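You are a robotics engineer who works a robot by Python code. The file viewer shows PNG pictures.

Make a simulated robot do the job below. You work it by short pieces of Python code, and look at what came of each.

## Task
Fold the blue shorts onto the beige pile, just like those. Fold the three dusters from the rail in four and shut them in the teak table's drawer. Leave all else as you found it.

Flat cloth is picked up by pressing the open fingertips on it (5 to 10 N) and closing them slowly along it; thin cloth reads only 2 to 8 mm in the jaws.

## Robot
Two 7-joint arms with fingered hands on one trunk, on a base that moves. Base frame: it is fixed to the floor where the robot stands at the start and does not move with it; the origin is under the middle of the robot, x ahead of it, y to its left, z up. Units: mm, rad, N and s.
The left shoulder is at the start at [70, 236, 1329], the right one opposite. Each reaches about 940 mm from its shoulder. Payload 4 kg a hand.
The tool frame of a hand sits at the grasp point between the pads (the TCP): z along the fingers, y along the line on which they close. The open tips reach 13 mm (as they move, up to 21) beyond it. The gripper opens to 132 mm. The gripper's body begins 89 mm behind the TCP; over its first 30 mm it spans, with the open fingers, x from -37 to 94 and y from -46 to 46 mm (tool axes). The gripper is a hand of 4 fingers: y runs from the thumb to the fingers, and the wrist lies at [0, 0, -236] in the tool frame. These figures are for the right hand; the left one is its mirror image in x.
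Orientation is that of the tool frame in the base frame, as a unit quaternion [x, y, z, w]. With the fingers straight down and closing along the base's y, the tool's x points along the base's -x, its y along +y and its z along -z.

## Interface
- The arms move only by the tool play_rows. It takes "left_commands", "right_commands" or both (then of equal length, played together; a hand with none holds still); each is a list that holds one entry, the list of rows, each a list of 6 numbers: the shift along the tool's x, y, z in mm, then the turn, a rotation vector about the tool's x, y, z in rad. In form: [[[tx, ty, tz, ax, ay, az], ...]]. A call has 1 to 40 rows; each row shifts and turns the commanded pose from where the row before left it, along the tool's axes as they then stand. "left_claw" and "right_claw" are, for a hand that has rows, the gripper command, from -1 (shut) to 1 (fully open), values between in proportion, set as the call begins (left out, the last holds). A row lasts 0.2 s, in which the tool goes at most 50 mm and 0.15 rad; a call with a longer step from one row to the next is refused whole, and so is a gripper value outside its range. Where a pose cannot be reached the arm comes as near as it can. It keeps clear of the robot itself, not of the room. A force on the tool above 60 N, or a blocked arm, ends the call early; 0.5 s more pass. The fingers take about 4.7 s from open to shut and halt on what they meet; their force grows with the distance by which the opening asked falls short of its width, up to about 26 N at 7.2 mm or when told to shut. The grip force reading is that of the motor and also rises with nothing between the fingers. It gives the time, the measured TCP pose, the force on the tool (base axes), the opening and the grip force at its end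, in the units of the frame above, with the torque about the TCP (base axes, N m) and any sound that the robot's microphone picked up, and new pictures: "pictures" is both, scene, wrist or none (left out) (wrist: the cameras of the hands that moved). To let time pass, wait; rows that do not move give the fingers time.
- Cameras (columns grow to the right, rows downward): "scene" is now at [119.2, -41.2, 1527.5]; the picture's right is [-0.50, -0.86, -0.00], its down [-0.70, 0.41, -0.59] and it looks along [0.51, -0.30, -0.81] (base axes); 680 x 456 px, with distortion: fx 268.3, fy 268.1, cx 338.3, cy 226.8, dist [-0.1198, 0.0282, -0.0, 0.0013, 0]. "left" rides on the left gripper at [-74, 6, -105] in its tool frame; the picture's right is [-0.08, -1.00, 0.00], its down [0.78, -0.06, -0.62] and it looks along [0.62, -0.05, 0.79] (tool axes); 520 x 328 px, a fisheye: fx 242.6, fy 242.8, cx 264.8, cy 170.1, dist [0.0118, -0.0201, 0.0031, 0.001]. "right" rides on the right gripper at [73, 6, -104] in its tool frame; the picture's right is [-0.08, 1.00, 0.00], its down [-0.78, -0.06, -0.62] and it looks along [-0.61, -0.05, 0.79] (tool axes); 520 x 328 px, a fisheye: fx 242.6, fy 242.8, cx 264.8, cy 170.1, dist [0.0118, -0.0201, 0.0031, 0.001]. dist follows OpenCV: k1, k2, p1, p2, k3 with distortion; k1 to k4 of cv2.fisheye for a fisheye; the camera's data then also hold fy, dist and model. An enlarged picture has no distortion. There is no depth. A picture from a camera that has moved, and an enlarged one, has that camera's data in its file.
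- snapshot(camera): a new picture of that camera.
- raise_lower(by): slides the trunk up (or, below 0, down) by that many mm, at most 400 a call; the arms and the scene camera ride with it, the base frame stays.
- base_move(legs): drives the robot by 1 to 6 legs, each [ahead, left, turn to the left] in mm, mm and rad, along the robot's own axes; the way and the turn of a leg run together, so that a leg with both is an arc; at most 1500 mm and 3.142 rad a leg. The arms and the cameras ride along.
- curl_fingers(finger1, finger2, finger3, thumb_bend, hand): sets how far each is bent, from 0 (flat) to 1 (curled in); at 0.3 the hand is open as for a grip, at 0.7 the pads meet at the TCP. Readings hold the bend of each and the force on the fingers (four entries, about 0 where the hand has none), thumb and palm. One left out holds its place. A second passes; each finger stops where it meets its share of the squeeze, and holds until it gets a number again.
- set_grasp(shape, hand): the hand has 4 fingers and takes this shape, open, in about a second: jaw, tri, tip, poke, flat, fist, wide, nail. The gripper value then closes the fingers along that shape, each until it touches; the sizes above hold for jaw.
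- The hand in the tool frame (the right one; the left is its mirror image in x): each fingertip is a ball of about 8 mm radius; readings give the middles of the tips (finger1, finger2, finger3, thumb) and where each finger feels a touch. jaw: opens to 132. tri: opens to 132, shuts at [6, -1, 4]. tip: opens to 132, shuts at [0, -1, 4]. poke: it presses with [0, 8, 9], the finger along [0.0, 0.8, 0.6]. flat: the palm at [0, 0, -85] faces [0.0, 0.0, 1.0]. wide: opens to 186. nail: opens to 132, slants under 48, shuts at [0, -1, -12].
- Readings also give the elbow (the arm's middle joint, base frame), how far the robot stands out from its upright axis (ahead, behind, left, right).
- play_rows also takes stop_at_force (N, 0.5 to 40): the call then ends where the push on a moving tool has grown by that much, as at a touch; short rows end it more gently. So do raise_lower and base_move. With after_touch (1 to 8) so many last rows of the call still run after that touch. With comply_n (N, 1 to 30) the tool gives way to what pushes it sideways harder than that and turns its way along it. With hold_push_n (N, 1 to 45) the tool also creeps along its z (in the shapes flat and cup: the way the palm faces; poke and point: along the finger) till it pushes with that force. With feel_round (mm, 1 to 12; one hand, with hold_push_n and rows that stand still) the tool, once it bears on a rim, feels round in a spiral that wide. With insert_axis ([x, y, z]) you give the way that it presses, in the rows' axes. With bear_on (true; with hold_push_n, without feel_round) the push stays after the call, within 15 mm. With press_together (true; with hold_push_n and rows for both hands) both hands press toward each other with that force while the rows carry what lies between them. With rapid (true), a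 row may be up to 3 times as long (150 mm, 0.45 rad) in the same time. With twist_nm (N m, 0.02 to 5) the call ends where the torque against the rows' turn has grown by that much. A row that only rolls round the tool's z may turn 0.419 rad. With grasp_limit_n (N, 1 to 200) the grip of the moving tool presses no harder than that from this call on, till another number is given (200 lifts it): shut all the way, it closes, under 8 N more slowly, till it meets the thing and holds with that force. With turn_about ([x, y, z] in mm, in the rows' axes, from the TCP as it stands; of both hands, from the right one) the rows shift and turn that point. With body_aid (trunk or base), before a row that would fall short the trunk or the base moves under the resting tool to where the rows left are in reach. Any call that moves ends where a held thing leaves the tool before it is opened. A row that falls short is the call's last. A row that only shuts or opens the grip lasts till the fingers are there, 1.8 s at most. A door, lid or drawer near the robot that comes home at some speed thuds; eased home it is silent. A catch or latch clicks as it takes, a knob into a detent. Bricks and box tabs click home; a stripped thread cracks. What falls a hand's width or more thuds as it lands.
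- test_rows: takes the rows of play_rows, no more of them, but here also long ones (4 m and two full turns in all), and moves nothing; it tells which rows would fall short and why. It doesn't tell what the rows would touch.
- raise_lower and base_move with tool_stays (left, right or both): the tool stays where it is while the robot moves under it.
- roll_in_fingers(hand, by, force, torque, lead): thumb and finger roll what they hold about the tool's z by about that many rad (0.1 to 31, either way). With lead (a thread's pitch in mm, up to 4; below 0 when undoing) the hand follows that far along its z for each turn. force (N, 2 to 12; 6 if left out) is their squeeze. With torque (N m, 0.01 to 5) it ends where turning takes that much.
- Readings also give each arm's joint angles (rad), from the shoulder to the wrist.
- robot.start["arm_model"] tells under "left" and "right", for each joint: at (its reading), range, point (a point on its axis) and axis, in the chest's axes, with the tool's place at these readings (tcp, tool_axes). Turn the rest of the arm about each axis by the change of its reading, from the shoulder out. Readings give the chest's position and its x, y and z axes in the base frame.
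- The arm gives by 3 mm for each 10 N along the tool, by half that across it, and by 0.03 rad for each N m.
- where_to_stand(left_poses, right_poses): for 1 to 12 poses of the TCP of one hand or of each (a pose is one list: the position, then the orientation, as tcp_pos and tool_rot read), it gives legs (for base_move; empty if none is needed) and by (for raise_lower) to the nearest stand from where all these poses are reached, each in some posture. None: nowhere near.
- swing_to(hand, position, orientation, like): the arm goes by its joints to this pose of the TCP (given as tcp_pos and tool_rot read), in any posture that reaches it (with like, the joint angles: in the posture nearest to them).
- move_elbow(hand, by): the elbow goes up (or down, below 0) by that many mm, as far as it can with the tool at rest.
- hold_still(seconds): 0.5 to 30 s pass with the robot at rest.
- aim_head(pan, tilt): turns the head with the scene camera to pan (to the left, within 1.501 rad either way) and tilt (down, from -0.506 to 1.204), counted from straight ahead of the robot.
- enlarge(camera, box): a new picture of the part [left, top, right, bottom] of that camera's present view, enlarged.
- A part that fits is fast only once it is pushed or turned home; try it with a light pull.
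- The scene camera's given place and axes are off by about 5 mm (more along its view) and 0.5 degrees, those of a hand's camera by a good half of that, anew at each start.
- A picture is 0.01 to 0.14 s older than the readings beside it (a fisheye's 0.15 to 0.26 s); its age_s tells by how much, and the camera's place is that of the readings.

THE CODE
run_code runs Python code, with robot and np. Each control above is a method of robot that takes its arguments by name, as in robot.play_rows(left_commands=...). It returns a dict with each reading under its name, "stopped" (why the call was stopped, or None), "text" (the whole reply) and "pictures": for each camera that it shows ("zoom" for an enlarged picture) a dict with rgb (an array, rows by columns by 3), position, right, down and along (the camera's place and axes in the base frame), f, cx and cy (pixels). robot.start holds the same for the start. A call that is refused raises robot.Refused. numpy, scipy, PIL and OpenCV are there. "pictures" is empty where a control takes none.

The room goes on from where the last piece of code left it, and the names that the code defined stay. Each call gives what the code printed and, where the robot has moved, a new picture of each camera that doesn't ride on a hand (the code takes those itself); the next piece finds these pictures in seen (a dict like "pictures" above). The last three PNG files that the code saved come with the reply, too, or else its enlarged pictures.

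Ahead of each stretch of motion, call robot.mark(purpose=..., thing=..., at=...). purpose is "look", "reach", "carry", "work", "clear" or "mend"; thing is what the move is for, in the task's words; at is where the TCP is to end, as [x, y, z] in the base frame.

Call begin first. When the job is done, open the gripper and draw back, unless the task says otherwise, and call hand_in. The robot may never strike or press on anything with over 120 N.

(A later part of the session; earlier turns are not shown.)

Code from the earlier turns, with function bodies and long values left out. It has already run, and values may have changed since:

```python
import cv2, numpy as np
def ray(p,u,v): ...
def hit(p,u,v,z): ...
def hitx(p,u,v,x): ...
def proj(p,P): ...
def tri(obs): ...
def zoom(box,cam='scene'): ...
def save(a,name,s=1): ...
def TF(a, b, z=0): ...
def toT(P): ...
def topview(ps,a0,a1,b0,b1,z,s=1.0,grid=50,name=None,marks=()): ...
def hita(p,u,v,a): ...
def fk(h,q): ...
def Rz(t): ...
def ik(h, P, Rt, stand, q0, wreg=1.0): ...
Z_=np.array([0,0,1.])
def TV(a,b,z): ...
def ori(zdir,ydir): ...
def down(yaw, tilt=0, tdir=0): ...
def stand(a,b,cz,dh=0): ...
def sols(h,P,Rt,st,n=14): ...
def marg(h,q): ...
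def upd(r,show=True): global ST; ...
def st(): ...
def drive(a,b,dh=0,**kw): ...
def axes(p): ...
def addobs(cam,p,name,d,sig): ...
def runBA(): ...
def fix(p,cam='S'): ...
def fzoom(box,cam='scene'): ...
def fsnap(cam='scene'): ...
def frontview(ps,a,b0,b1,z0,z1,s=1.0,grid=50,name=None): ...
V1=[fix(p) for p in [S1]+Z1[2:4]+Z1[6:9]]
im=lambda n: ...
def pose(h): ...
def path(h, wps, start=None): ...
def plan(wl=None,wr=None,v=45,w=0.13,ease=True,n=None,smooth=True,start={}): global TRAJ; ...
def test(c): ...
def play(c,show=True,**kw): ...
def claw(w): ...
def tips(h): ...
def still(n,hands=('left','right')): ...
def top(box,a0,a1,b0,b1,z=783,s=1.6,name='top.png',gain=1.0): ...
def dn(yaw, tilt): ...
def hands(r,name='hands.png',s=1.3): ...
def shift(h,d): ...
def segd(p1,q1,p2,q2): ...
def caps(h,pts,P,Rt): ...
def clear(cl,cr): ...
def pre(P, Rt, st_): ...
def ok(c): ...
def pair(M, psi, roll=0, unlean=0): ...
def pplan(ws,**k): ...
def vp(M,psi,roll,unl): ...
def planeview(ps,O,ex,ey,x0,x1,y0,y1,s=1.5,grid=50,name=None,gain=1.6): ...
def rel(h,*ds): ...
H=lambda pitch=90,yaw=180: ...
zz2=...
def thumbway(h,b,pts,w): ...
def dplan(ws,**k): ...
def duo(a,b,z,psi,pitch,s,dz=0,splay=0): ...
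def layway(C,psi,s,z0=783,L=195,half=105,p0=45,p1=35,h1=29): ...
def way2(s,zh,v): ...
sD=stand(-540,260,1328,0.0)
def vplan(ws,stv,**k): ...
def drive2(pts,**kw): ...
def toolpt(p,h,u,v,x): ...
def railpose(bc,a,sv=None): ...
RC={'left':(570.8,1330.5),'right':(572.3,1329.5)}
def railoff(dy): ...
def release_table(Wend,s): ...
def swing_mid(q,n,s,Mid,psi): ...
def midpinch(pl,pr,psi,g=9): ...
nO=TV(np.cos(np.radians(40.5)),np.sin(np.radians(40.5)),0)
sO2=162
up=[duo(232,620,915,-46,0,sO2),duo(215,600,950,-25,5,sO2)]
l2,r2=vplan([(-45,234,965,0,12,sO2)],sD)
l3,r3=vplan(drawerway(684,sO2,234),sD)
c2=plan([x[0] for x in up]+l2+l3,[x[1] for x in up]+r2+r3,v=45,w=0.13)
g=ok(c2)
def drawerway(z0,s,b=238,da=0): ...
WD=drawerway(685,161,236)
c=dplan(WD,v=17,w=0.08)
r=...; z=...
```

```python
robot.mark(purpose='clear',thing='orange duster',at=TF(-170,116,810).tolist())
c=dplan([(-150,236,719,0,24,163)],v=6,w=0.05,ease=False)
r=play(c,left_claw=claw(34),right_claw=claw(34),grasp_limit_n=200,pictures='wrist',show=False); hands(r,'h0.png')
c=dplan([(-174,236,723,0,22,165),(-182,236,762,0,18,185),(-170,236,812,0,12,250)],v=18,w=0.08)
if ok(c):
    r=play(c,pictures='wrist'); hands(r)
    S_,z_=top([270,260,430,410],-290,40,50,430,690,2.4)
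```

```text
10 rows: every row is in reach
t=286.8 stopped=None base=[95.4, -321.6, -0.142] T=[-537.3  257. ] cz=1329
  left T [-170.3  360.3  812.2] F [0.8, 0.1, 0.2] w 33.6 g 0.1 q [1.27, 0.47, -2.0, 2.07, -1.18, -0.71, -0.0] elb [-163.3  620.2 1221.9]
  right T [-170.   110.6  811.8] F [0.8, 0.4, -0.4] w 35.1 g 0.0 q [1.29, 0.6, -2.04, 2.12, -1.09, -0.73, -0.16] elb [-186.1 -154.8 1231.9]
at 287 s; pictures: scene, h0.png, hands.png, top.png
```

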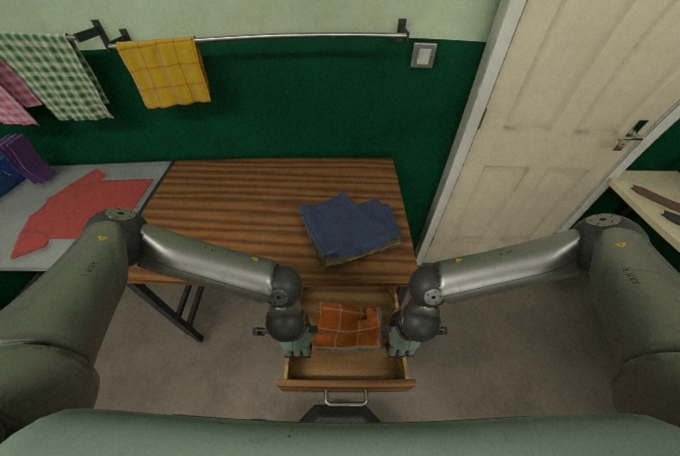

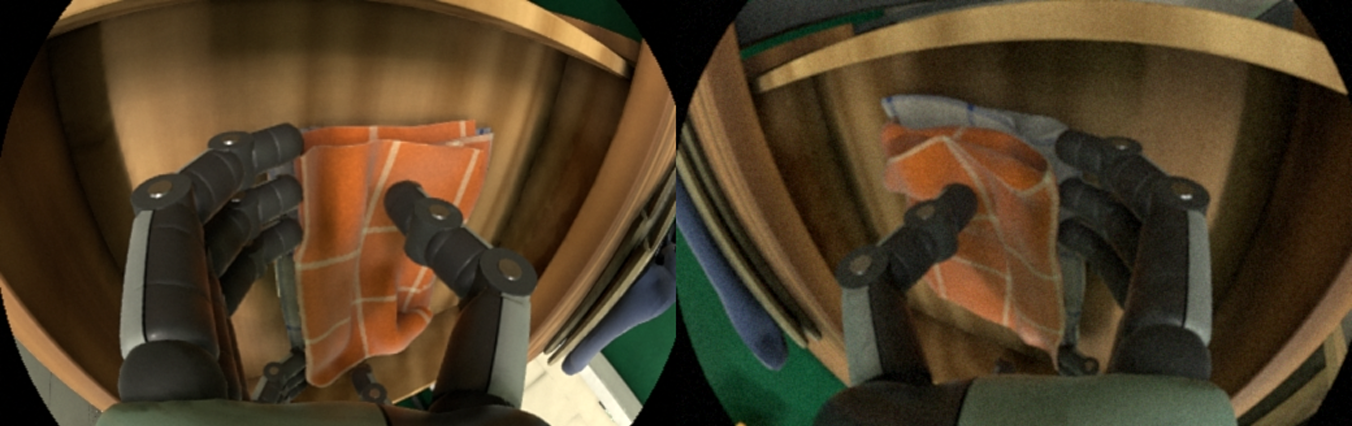

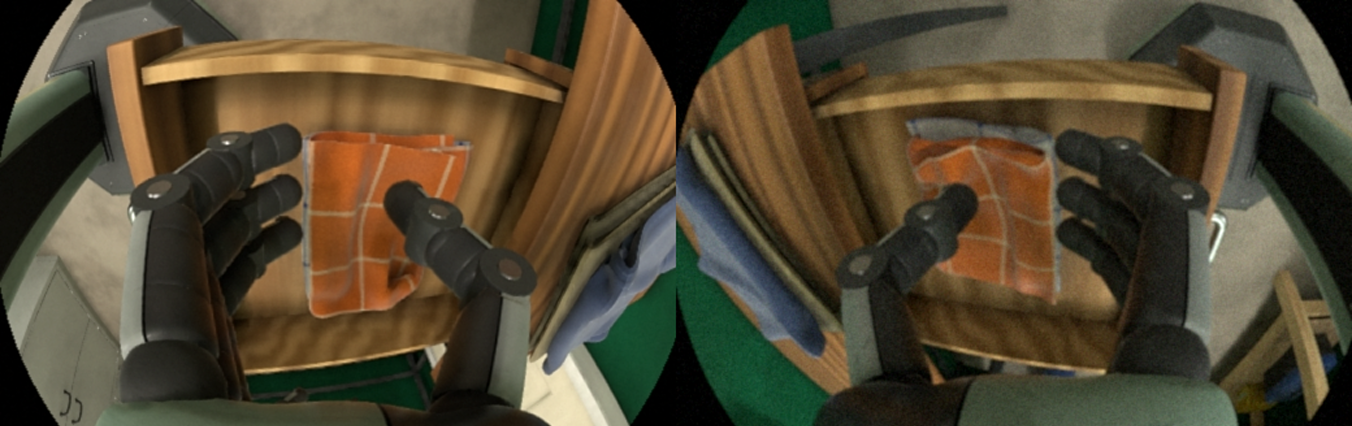

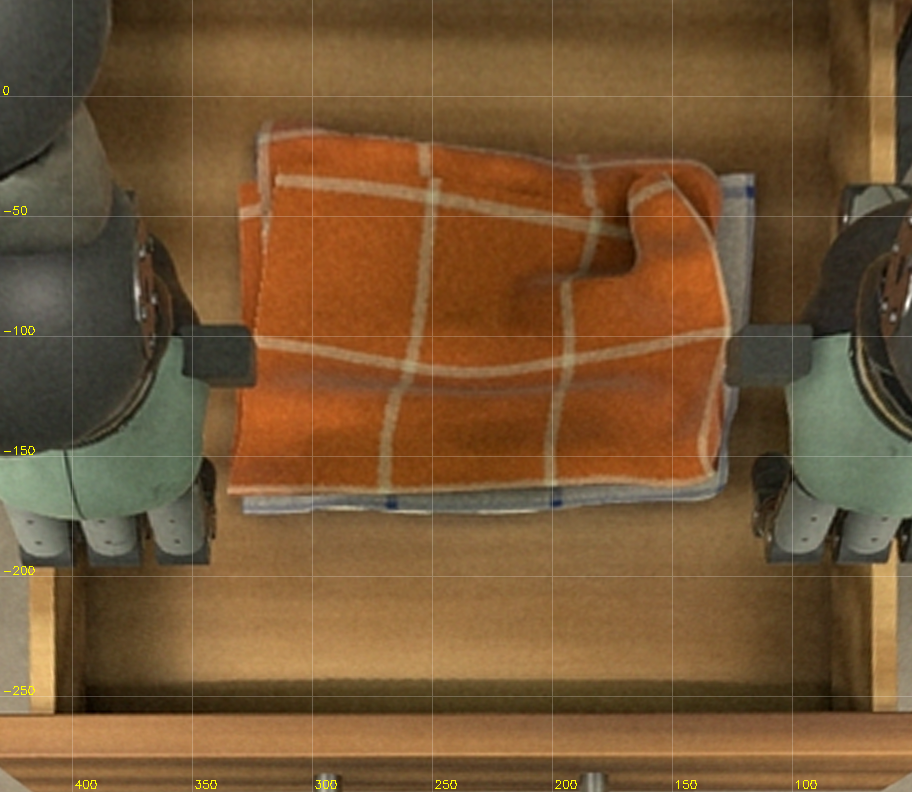

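```python
zb=fzoom([215,80,385,260],'left'); za=fzoom([150,70,320,250],'right'); save(np.clip(np.hstack([zb['rgb'],za['rgb']])*1.8,0,255).astype(np.uint8),'z.png')
z=fzoom([305,292,395,360]); save(np.clip(z['rgb']*1.9,0,255).astype(np.uint8),'z3.png')
```

```text
at 287 s; pictures: z.png, z3.png
```

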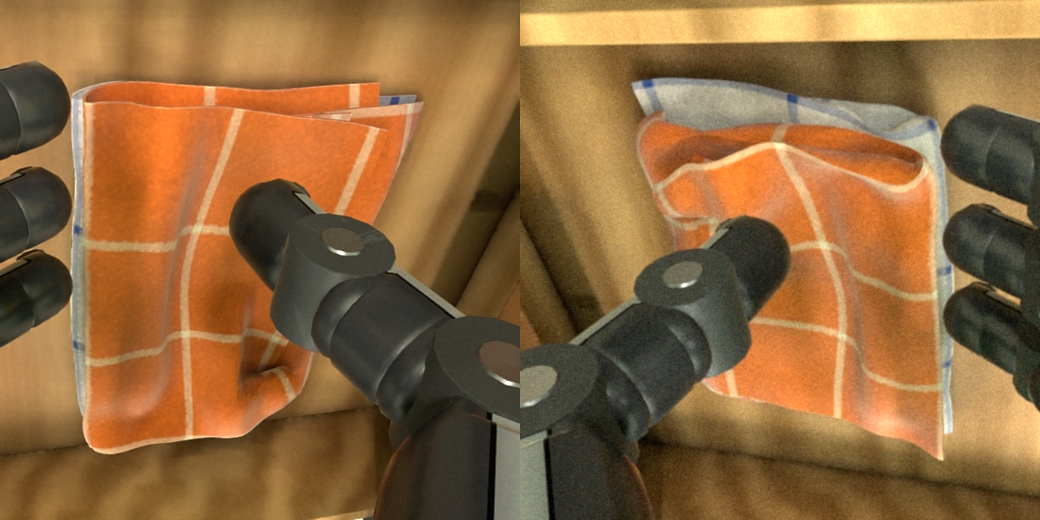

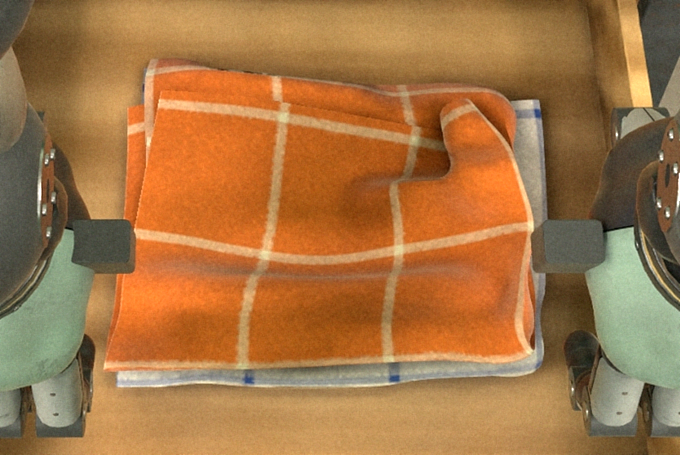

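```python
for nm,o in dict(c1=[(zb,187,231),(za,840-520,330)],c2=[(zb,185,337),(za,828-520,247)],edge=[(zb,188,438),(za,778-520,146)],edgeS=[(z,530,227),(zb,188,438)],foldR=[(zb,88,363),(za,937-520,297)],foldL=[(zb,87,243),(za,940-520,385)],
   tuck=[(z,443,115),(zb,282,371)],corner=[(z,470,101),(za,657-520,187)],corner2=[(z,470,101),(zb,300,392)],whiteR=[(z,538,101),(za,633-520,81)]).items():
    X,e=tri(o); print(nm,toT(X),e)
```

```text
c1 [-112.1  259.3  674.8] [2.4, 2.4]
c2 [-112.8  196.9  686.8] [1.1, 1.1]
edge [-108.3  135.2  709.5] [0.3, 0.3]
edgeS [-106.1  129.4  705.7] [0.9, 0.9]
foldR [-167.6  205.6  706.7] [0.2, 0.2]
foldL [-167.3  272.2  696.2] [0.3, 0.3]
tuck [-46.8 166.3 694. ] [3.3, 3.3]
corner [-45.8 155.4 708.4] [3.6, 3.6]
corner2 [-38.2 152.9 699.8] [0.1, 0.1]
whiteR [-36.5 117.4 688. ] [3.5, 3.5]
at 287 s; pictures: none, as the robot has not moved
```

```python
robot.mark(purpose='mend',thing='orange duster',at=TF(-42,152,707).tolist())
Rs_=down(180,25,0)
wr=[(TF(-110,185,760),down(180,22,0)),(TF(-78,194,709),Rs_),(TF(-42,156,706),Rs_),(TF(-52,150,745),Rs_),(TF(-120,125,815),down(180,28,0))]
c=plan(None,wr,v=14,w=0.08,smooth=False)
if ok(c):
    r=play(c,right_claw=claw(13),pictures='wrist')
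    z=fzoom([305,292,395,360]); za=fzoom([150,70,370,250],'right'); zb=fzoom([215,80,385,260],'left')
    save(np.clip(z['rgb']*1.9,0,255).astype(np.uint8),'z3.png'); save(np.clip(np.hstack([zb['rgb'],za['rgb']])*1.8,0,255).astype(np.uint8),'z.png')
```

```text
28 rows: every row is in reach
t=292.8 stopped=None base=[95.5, -321.6, -0.142] T=[-537.2  257. ] cz=1328
  left T [-170.3  360.1  811.7] F [1.1, 0.0, 0.1] w 33.6 g 0.0 q [1.27, 0.46, -2.0, 2.07, -1.18, -0.71, -0.0] elb [-163.2  620.3 1221. ]
  right T [-119.5  124.6  814.3] F [1.2, 0.5, -0.3] w 12.6 g 0.1 q [1.3, 0.52, -2.12, 2.08, -0.99, -1.01, -0.14] elb [-173.3 -130.9 1227.2]
at 293 s; pictures: scene, z3.png, z.png
```

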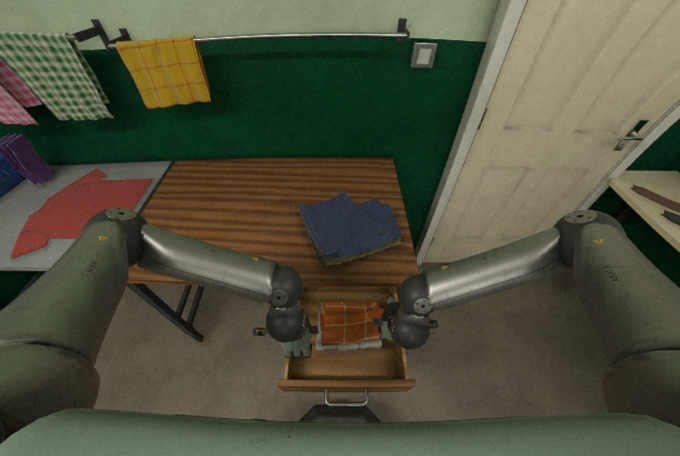

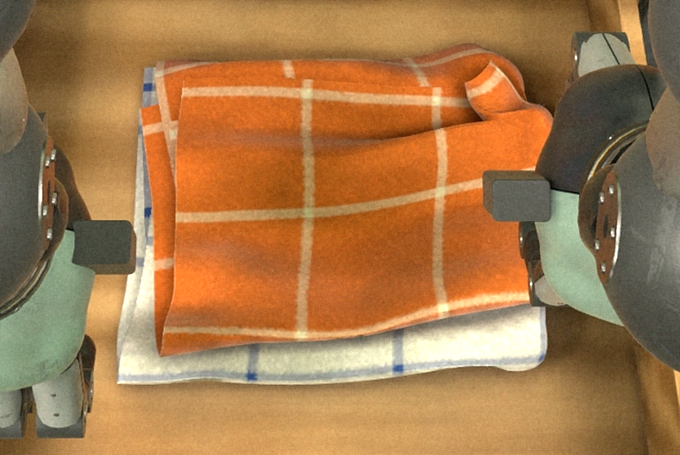

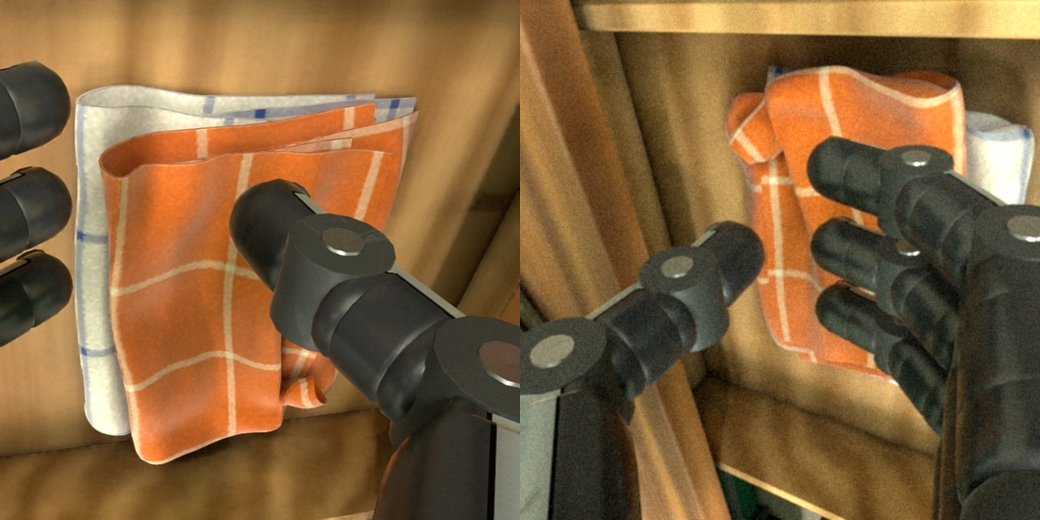

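```python
topview([fsnap(),z],-200,20,70,370,692,3.6,grid=25,name='top.png')
for nm,o in dict(c1=[(zb,229,267),(z,307,213)],c2=[(zb,231,355),(z,438,186)],foldL=[(zb,114,292),(z,302,339)],foldR=[(zb,130,388),(z,443,313)],cornerL=[(zb,103,165),(z,163,355)],cornerR=[(zb,155,463),(za,960-520,88)],
   wfold=[(zb,80,237),(z,252,376)],wfold2=[(zb,82,352),(z,399,368)],tuck=[(zb,326,402),(z,494,63)],edge=[(zb,234,433),(za,824-520,68)]).items():
    X,e=tri(o); print(nm,toT(X),e)
```

```text
c1 [-89.2 237.3 678. ] [0.8, 0.8]
c2 [-76.8 170.2 679.9] [1.6, 1.6]
foldL [-154.2  241.1  694.6] [0.0, 0.0]
foldR [-143.5  173.9  698.7] [0.1, 0.1]
cornerL [-160.1  307.1  688.5] [0.3, 0.3]
cornerR [-130.1  113.5  707.7] [3.6, 3.6]
wfold [-168.1  265.   681.5] [1.0, 1.0]
wfold2 [-167.3  195.7  689.7] [1.5, 1.5]
tuck [-16.7 138.5 698.3] [0.2, 0.2]
edge [-71.6 112.2 693.9] [0.1, 0.1]
at 293 s; pictures: top.png
```

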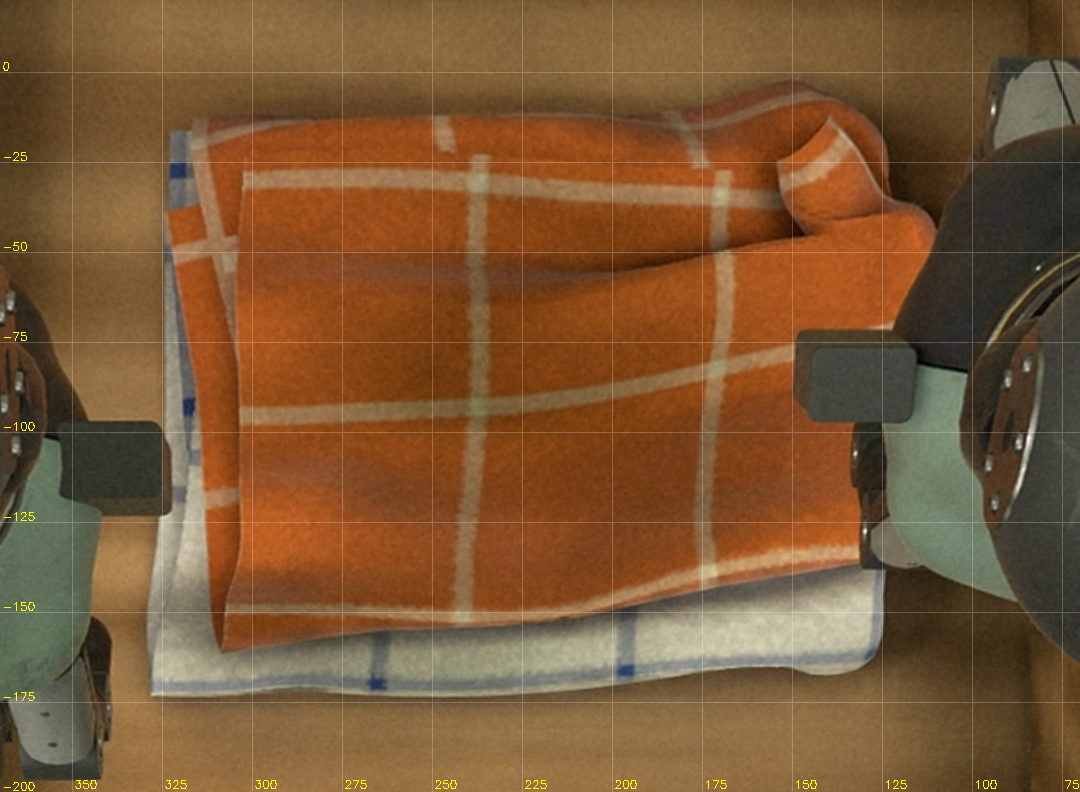

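```python
robot.mark(purpose='reach',thing='yellow duster',at=TF(570,782,1321).tolist())
sY=stand(-304,895,1328,0.0)
L_=pre(TF(500,973,1321.3),H(),sY); R_=pre(TF(501.5,782,1320.3),H(),sY)
m=duo(20,238,1050,0,45,220)
c=plan([m[0],L_],[m[1],R_],v=45,w=0.13)
if ok(c):
    play(c,left_claw=claw(30),right_claw=claw(30),show=False)
    r=drive(-304,895,0.0)
    zb=fzoom([225,30,325,290],'left'); za=fzoom([215,30,315,290],'right'); save(np.clip(np.hstack([zb['rgb'],za['rgb']])*1.3,0,255).astype(np.uint8),'z.png')
    zs_=fzoom([270,30,450,140])
    save(np.vstack([frontview([p],570,660,1080,1280,1370,2.6,grid=10) for p in (zb,za,zs_)]+[frontview(V1,570,660,1080,1280,1370,2.6,grid=10)]),'fv.png')
```

```text
17 rows: every row is in reach
t=300.3 stopped=None base=[425.4, 285.6, -0.141] T=[-296.5  904.8] cz=1329
  left T [ 511.9  989.5 1319.5] F [0.4, 2.6, 1.8] w 30.0 g 0.1 q [2.13, 0.3, -2.24, 1.65, -0.51, -1.02, -0.47] elb [  71.9 1223.3 1491.9]
  right T [ 510.3  798.8 1322.1] F [0.9, 0.7, -0.2] w 28.8 g 0.1 q [2.12, 0.42, -2.24, 1.7, -0.35, -1.02, -0.65] elb [  61.7  551.2 1483. ]
at 300 s; pictures: scene, z.png, fv.png
```

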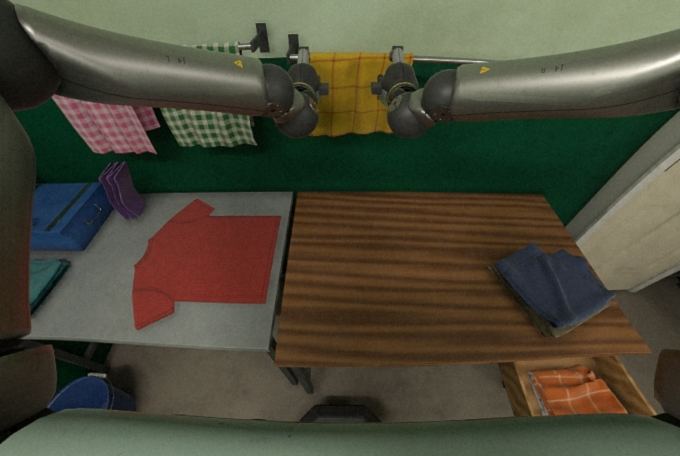

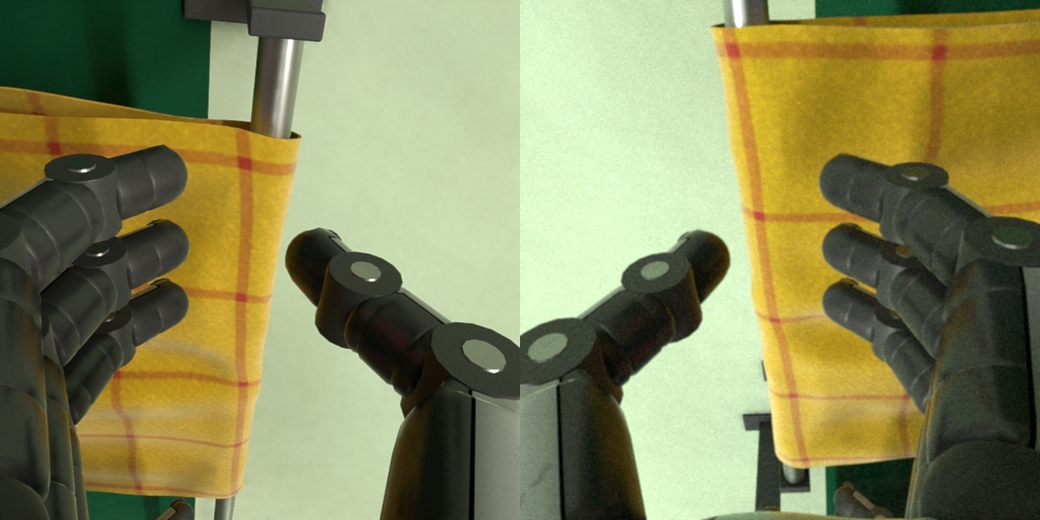

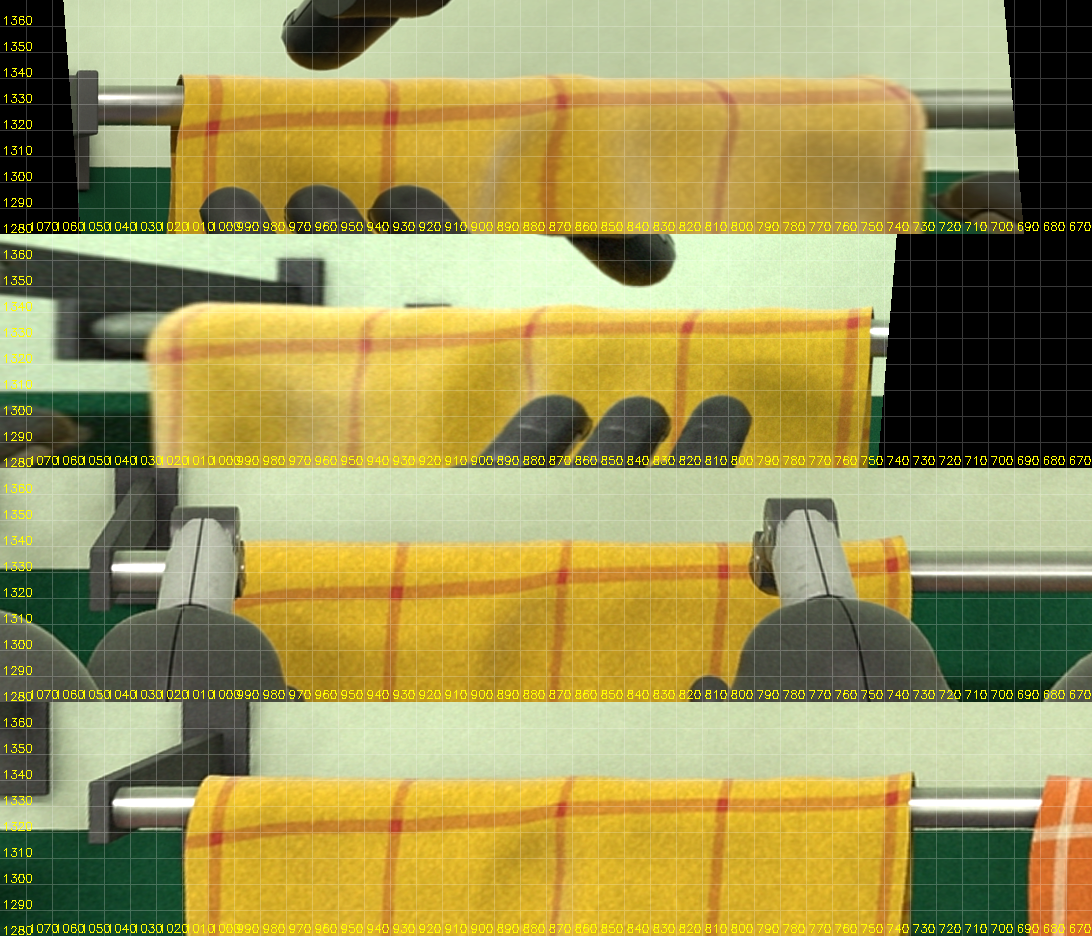

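```python
S=fsnap(); PL=fsnap('left'); PR=fsnap('right')
save(np.clip(S['rgb']*1.2,0,255).astype(np.uint8),'s.png',1.5)
save(np.clip(np.hstack([PL['rgb'],PR['rgb']])*1.3,0,255).astype(np.uint8),'hands.png',1.5)
print(toT(pose('left')[0]),toT(pose('right')[0])); print(RC)
print(tips('left')); print(tips('right'))
a=frontview([S],570,690,1060,1100,1400,1.6); b=frontview([PL],566,690,1060,1100,1400,1.6); c=frontview([PR],570,690,1060,1100,1400,1.6)
save(np.hstack([a,b,c]),'f.png')
```

```text
[ 511.9  989.5 1319.5] [ 510.3  798.8 1322.1]
{'left': (570.8, 1330.5), 'right': (572.3, 1329.5)}
[[ 516.4 1012.6 1296.5]
 [ 517.5  989.6 1296.9]
 [ 516.8  966.9 1297.5]
 [ 515.3  989.8 1343.1]]
[[ 516.5  776.2 1298.6]
 [ 515.8  799.5 1299.1]
 [ 514.8  821.3 1299.6]
 [ 514.7  798.1 1346.5]]
at 300 s; pictures: s.png, hands.png, f.png
```

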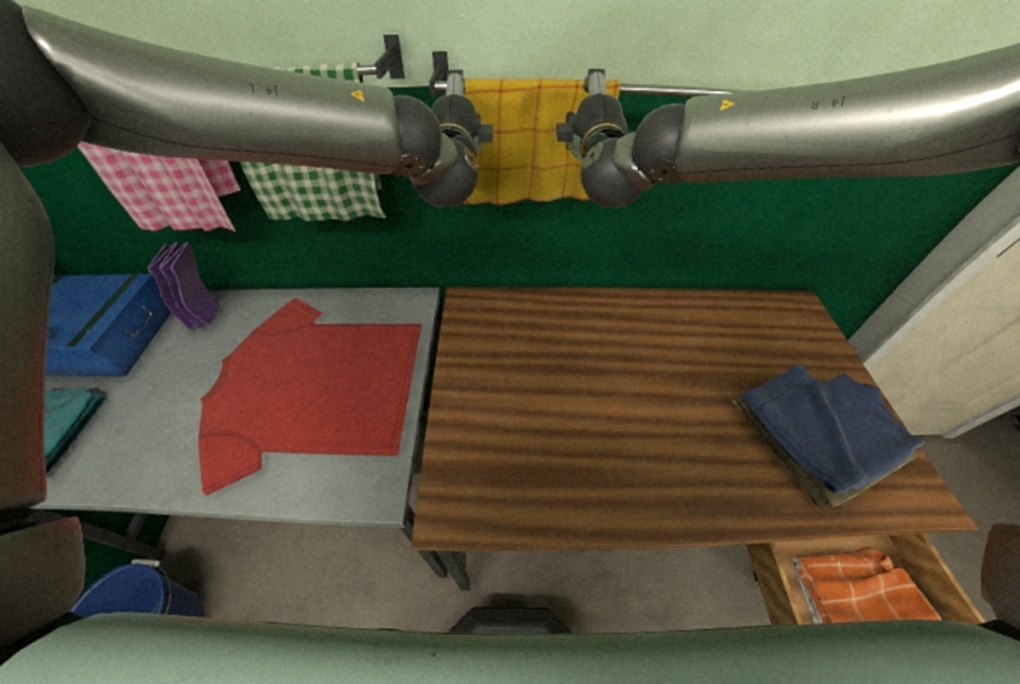

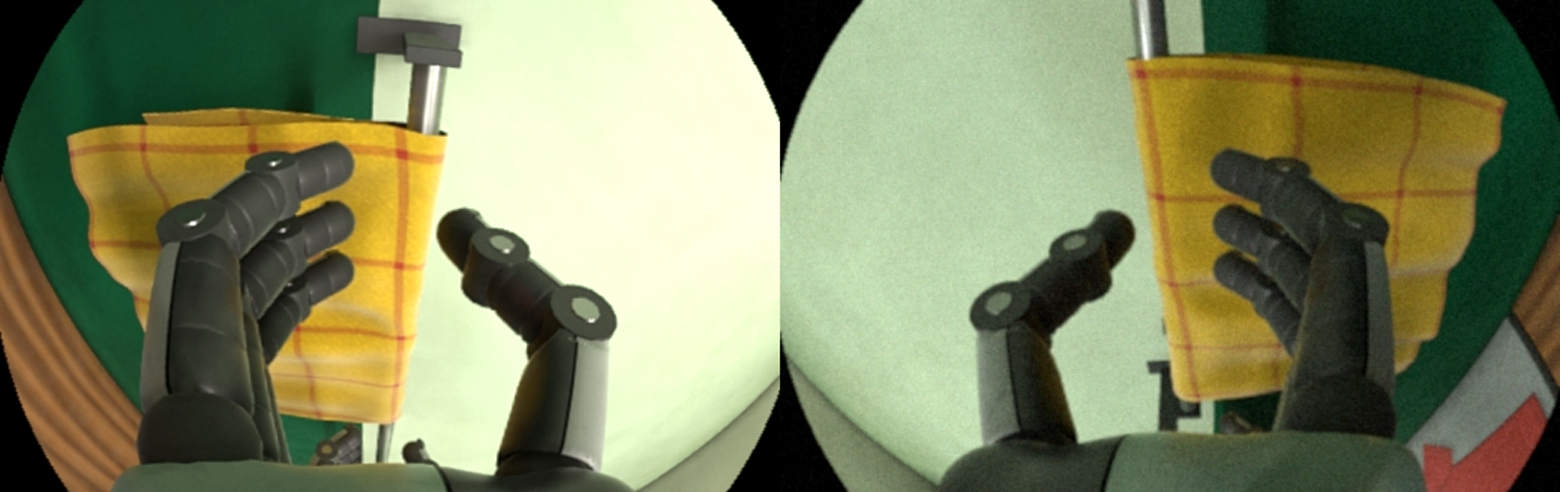

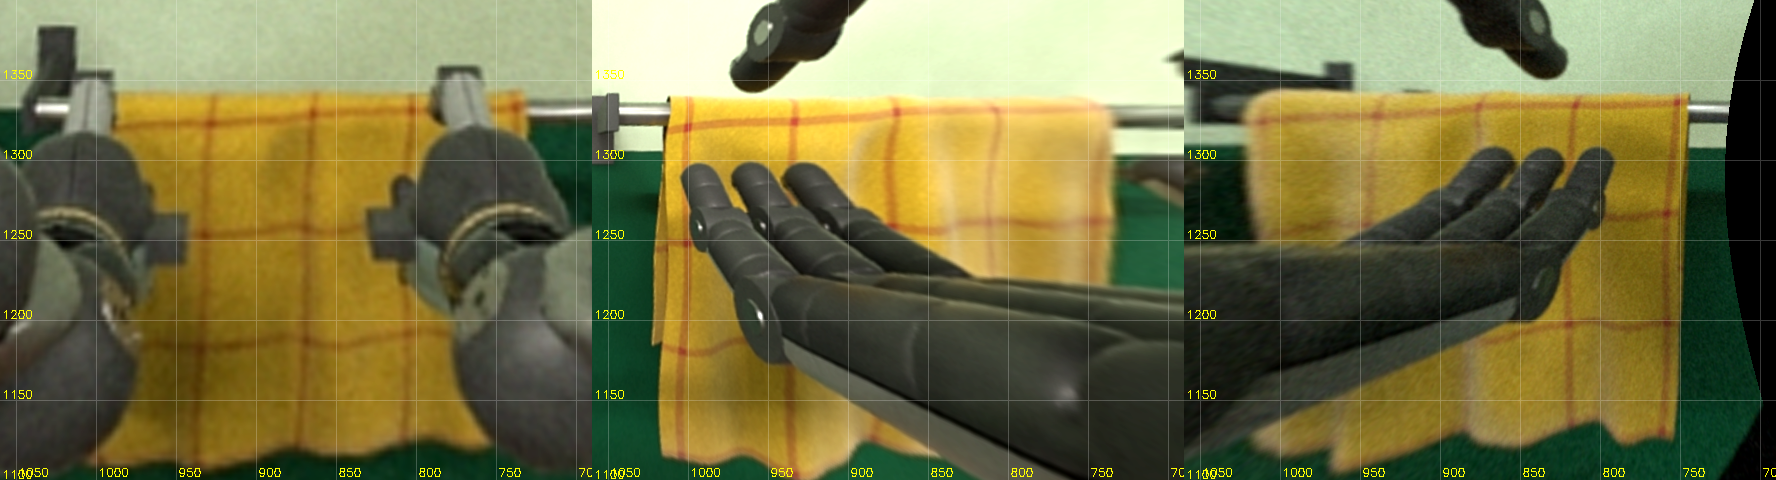

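```python
RC={'left':(573,1330.5),'right':(573.7,1329.5)}
wl=thumbway('left',975,[(-28,14.4),(-9,14.4),(-4.2,15.3),(0,15.8)],30)
wr=thumbway('right',782,[(-28,21),(-9,21),(-2,20),(0,15.8)],30)
c=plan(wl,wr,v=9,w=0.05)
robot.mark(purpose='reach',thing='yellow duster',at=[float(x) for x in wl[-1][0]])
if ok(c):
    r=play(c)
    print(tips('left')); print(tips('right'))
    zb,za=zz2()
```

```text
10 rows: every row is in reach
t=302.8 stopped=None base=[425.2, 285.2, -0.141] T=[-296.6  904.4] cz=1330
  left T [ 568.2  971.9 1322.3] F [-1.5, 2.9, 3.6] w 30.6 g 0.0 q [2.04, 0.22, -2.25, 1.39, -0.37, -0.89, -0.6] elb [  89.2 1194.6 1469.1]
  right T [ 568.8  778.6 1320.9] F [0.8, 0.8, 1.2] w 29.4 g 0.1 q [2.01, 0.41, -2.22, 1.47, -0.18, -0.88, -0.84] elb [  77.2  555.4 1453.1]
[[ 572.9  994.9 1299.3]
 [ 573.9  971.9 1299.7]
 [ 573.3  949.3 1300.4]
 [ 572.4  971.8 1348.8]]
[[ 575.1  756.1 1297.4]
 [ 574.3  779.4 1297.9]
 [ 573.4  801.2 1298.5]
 [ 572.3  778.1 1346.2]]
at 303 s; pictures: scene, z.png
```

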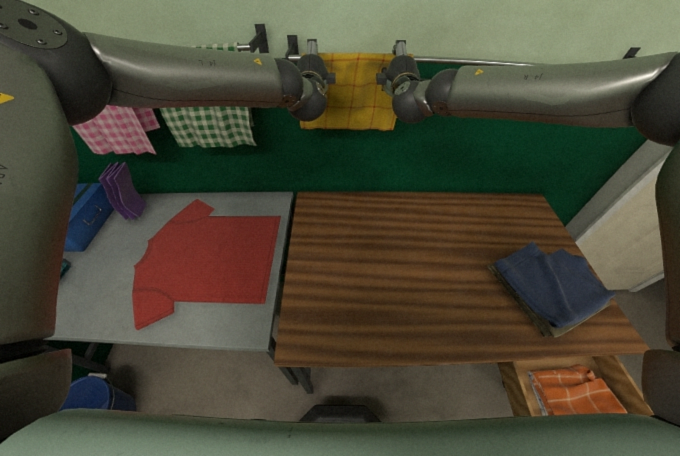

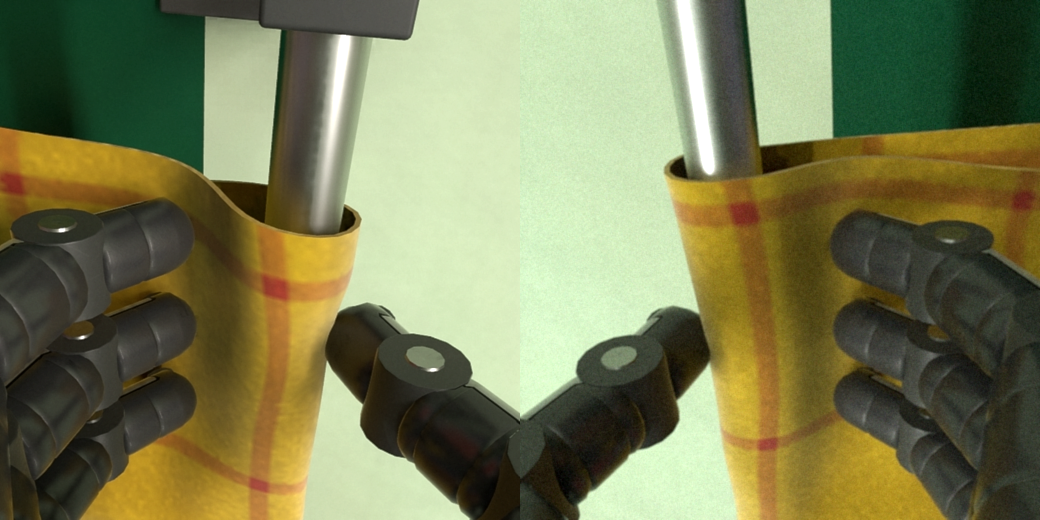

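```python
robot.mark(purpose='reach',thing='yellow duster',at=[float(x) for x in pose('left')[0]])
r=play(dict(left_commands=[railoff(8.5)],right_commands=[railoff(8)]),left_claw=-1,right_claw=-1,grasp_limit_n=12)
print(tips('left')); print(tips('right'))
zb,za=zz2()
```

```text
t=308.0 stopped=None base=[425.2, 285.2, -0.141] T=[-296.6  904.4] cz=1329
  left T [ 546.7  973.1 1330.6] F [0.3, 1.9, 1.5] w 0.6 g 12.2 q [2.07, 0.27, -2.21, 1.49, -0.43, -0.94, -0.58] elb [  81.7 1209.7 1478.1]
  right T [ 547.4  779.7 1328.7] F [0.8, 1.1, 0.1] w 0.0 g 12.1 q [2.04, 0.45, -2.18, 1.56, -0.24, -0.93, -0.83] elb [  69.8  543.2 1459.1]
[[ 549.6  996.1 1330. ]
 [ 553.7  973.1 1321.7]
 [ 550.2  949.2 1329.9]
 [ 548.6  973.3 1338. ]]
[[ 549.9  756.6 1327.5]
 [ 553.2  779.9 1319.6]
 [ 552.1  802.8 1327.2]
 [ 549.   780.3 1336.6]]
at 308 s; pictures: scene, z.png
```

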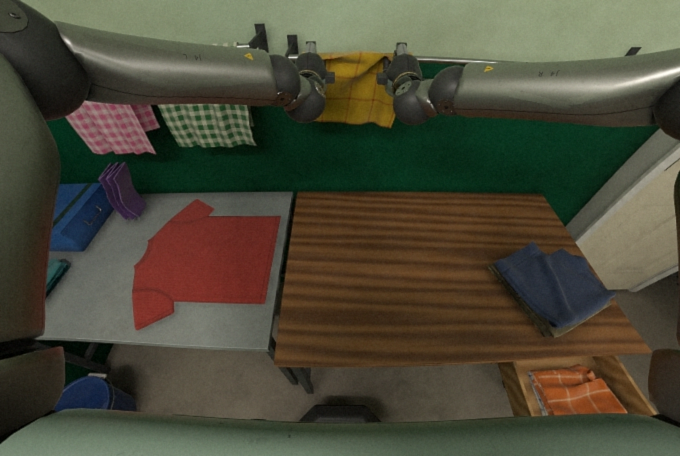

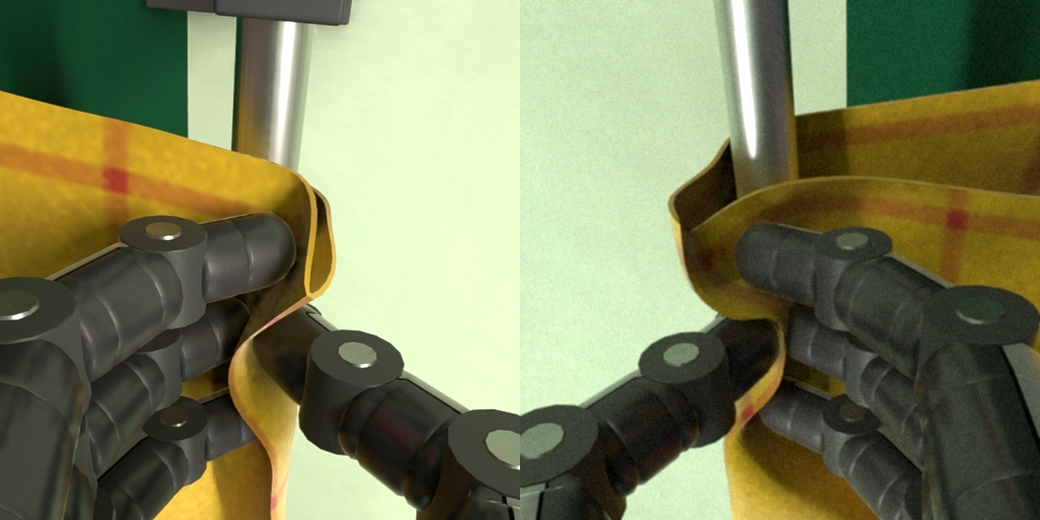

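```python
bM=876.4; s=193
c=dplan([(478,bM,1372,0,82,s),(388,bM,1385,0,72,s),(335,bM,1330,0,62,s+1)],v=22,w=0.08)
robot.mark(purpose='carry',thing='yellow duster',at=[float(x) for x in TF(335,bM+s/2,1330)])
if ok(c):
    r=play(c,pictures='wrist'); hands(r)
```

```text
14 rows: every row is in reach
t=312.1 stopped=None base=[425.2, 285.2, -0.141] T=[-296.6  904.4] cz=1328
  left T [ 334.9  972.6 1328.8] F [0.8, 1.2, 1.1] w 0.0 g 12.2 q [2.46, 0.34, -2.0, 2.05, -1.22, -0.39, 0.12] elb [  -3.  1229.9 1582. ]
  right T [ 335.4  778.5 1329.7] F [0.7, 0.8, 0.3] w 0.0 g 12.1 q [2.4, 0.56, -1.95, 2.12, -1.23, -0.44, -0.04] elb [ -10.3  511.8 1551.1]
at 312 s; pictures: scene, hands.png
```

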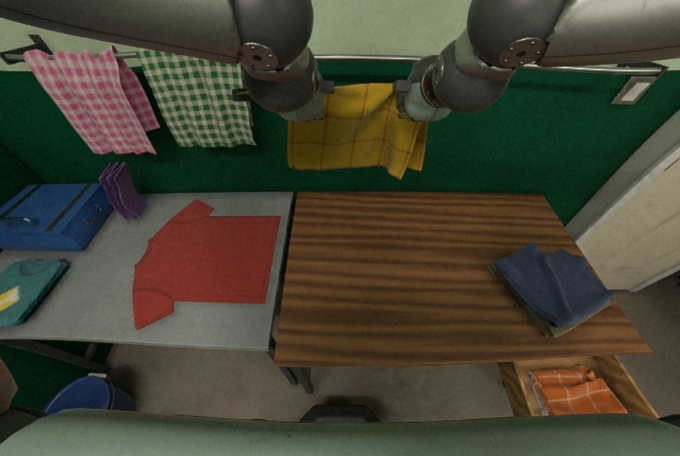

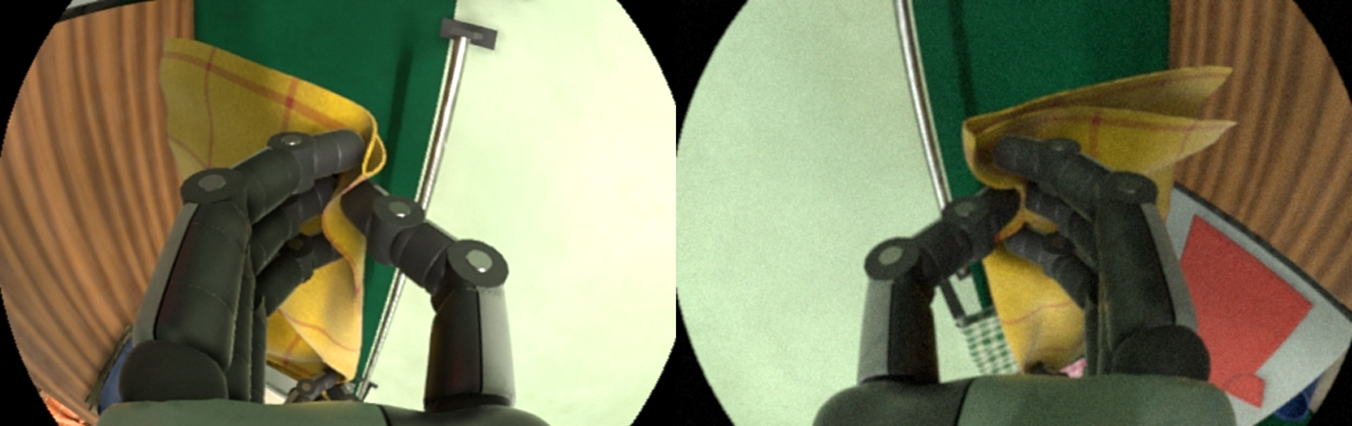

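```python
z=fzoom([260,60,450,195]); save(np.clip(z['rgb']*1.3,0,255).astype(np.uint8),'z.png',1.3)
robot.mark(purpose='carry',thing='yellow duster',at=[float(x) for x in TF(327,644,1329)])
r=drive(-304,576)
z=fzoom([260,60,450,195]); save(np.clip(z['rgb']*1.3,0,255).astype(np.uint8),'z2.png',1.3)
```

```text
t=316.4 stopped=None base=[371.0, -34.9, -0.145] T=[-305.   579.8] cz=1329
  left T [ 326.3  638.4 1329.6] F [1.0, 1.2, 1.1] w 0.0 g 12.6 q [2.46, 0.34, -1.99, 2.05, -1.22, -0.39, 0.12] elb [ -10.   898.6 1581.9]
  right T [ 326.2  444.7 1329.7] F [0.3, 0.6, 0.2] w 0.0 g 11.5 q [2.4, 0.56, -1.95, 2.12, -1.23, -0.44, -0.04] elb [ -20.8  181.  1551. ]
at 317 s; pictures: scene, z.png, z2.png
```

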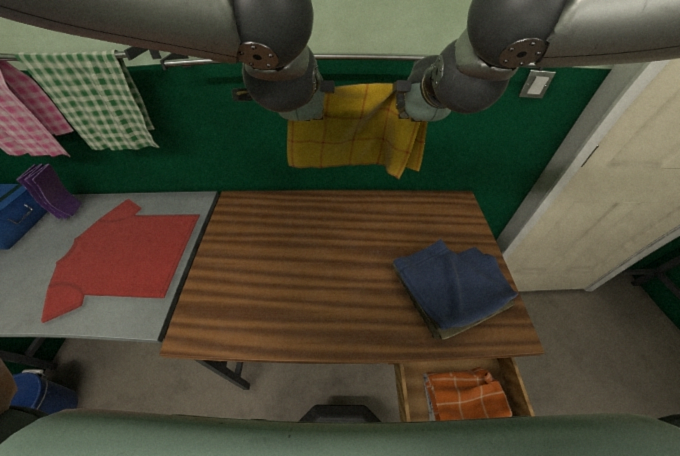

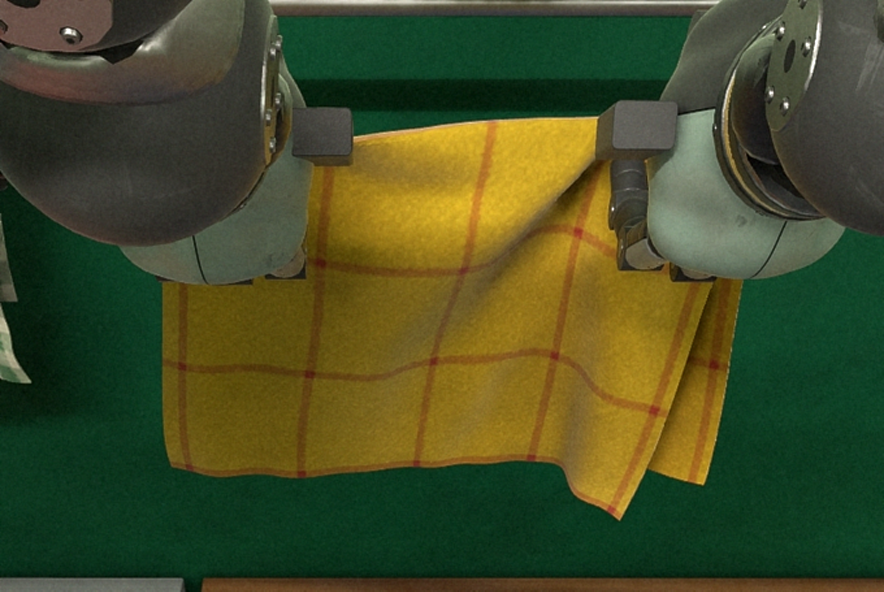

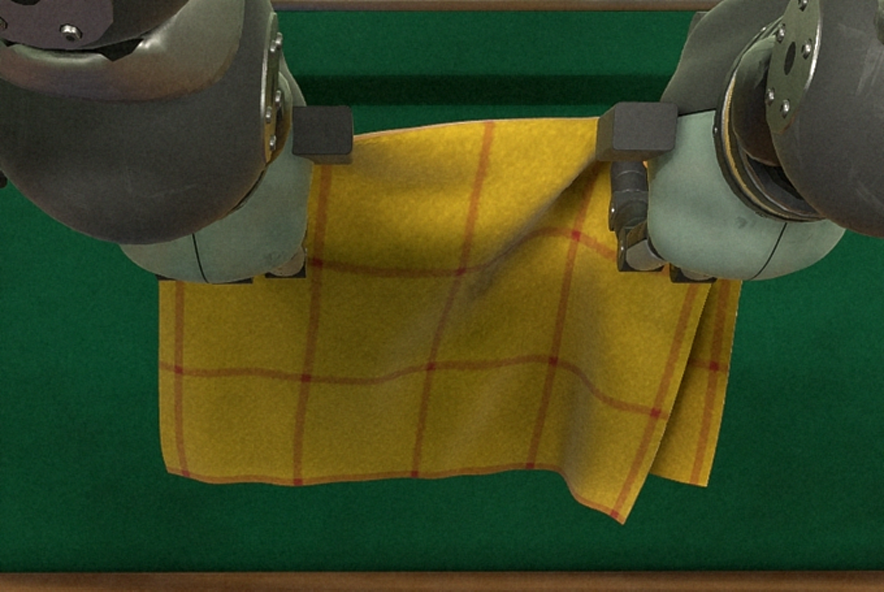

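```python
zl=fzoom([100,0,400,328],'left'); zr=fzoom([130,0,430,328],'right')
save(np.clip(np.hstack([zl['rgb'],zr['rgb']])*1.3,0,255).astype(np.uint8),'z.png',1.6)
```

```text
at 318 s; pictures: z.png
```

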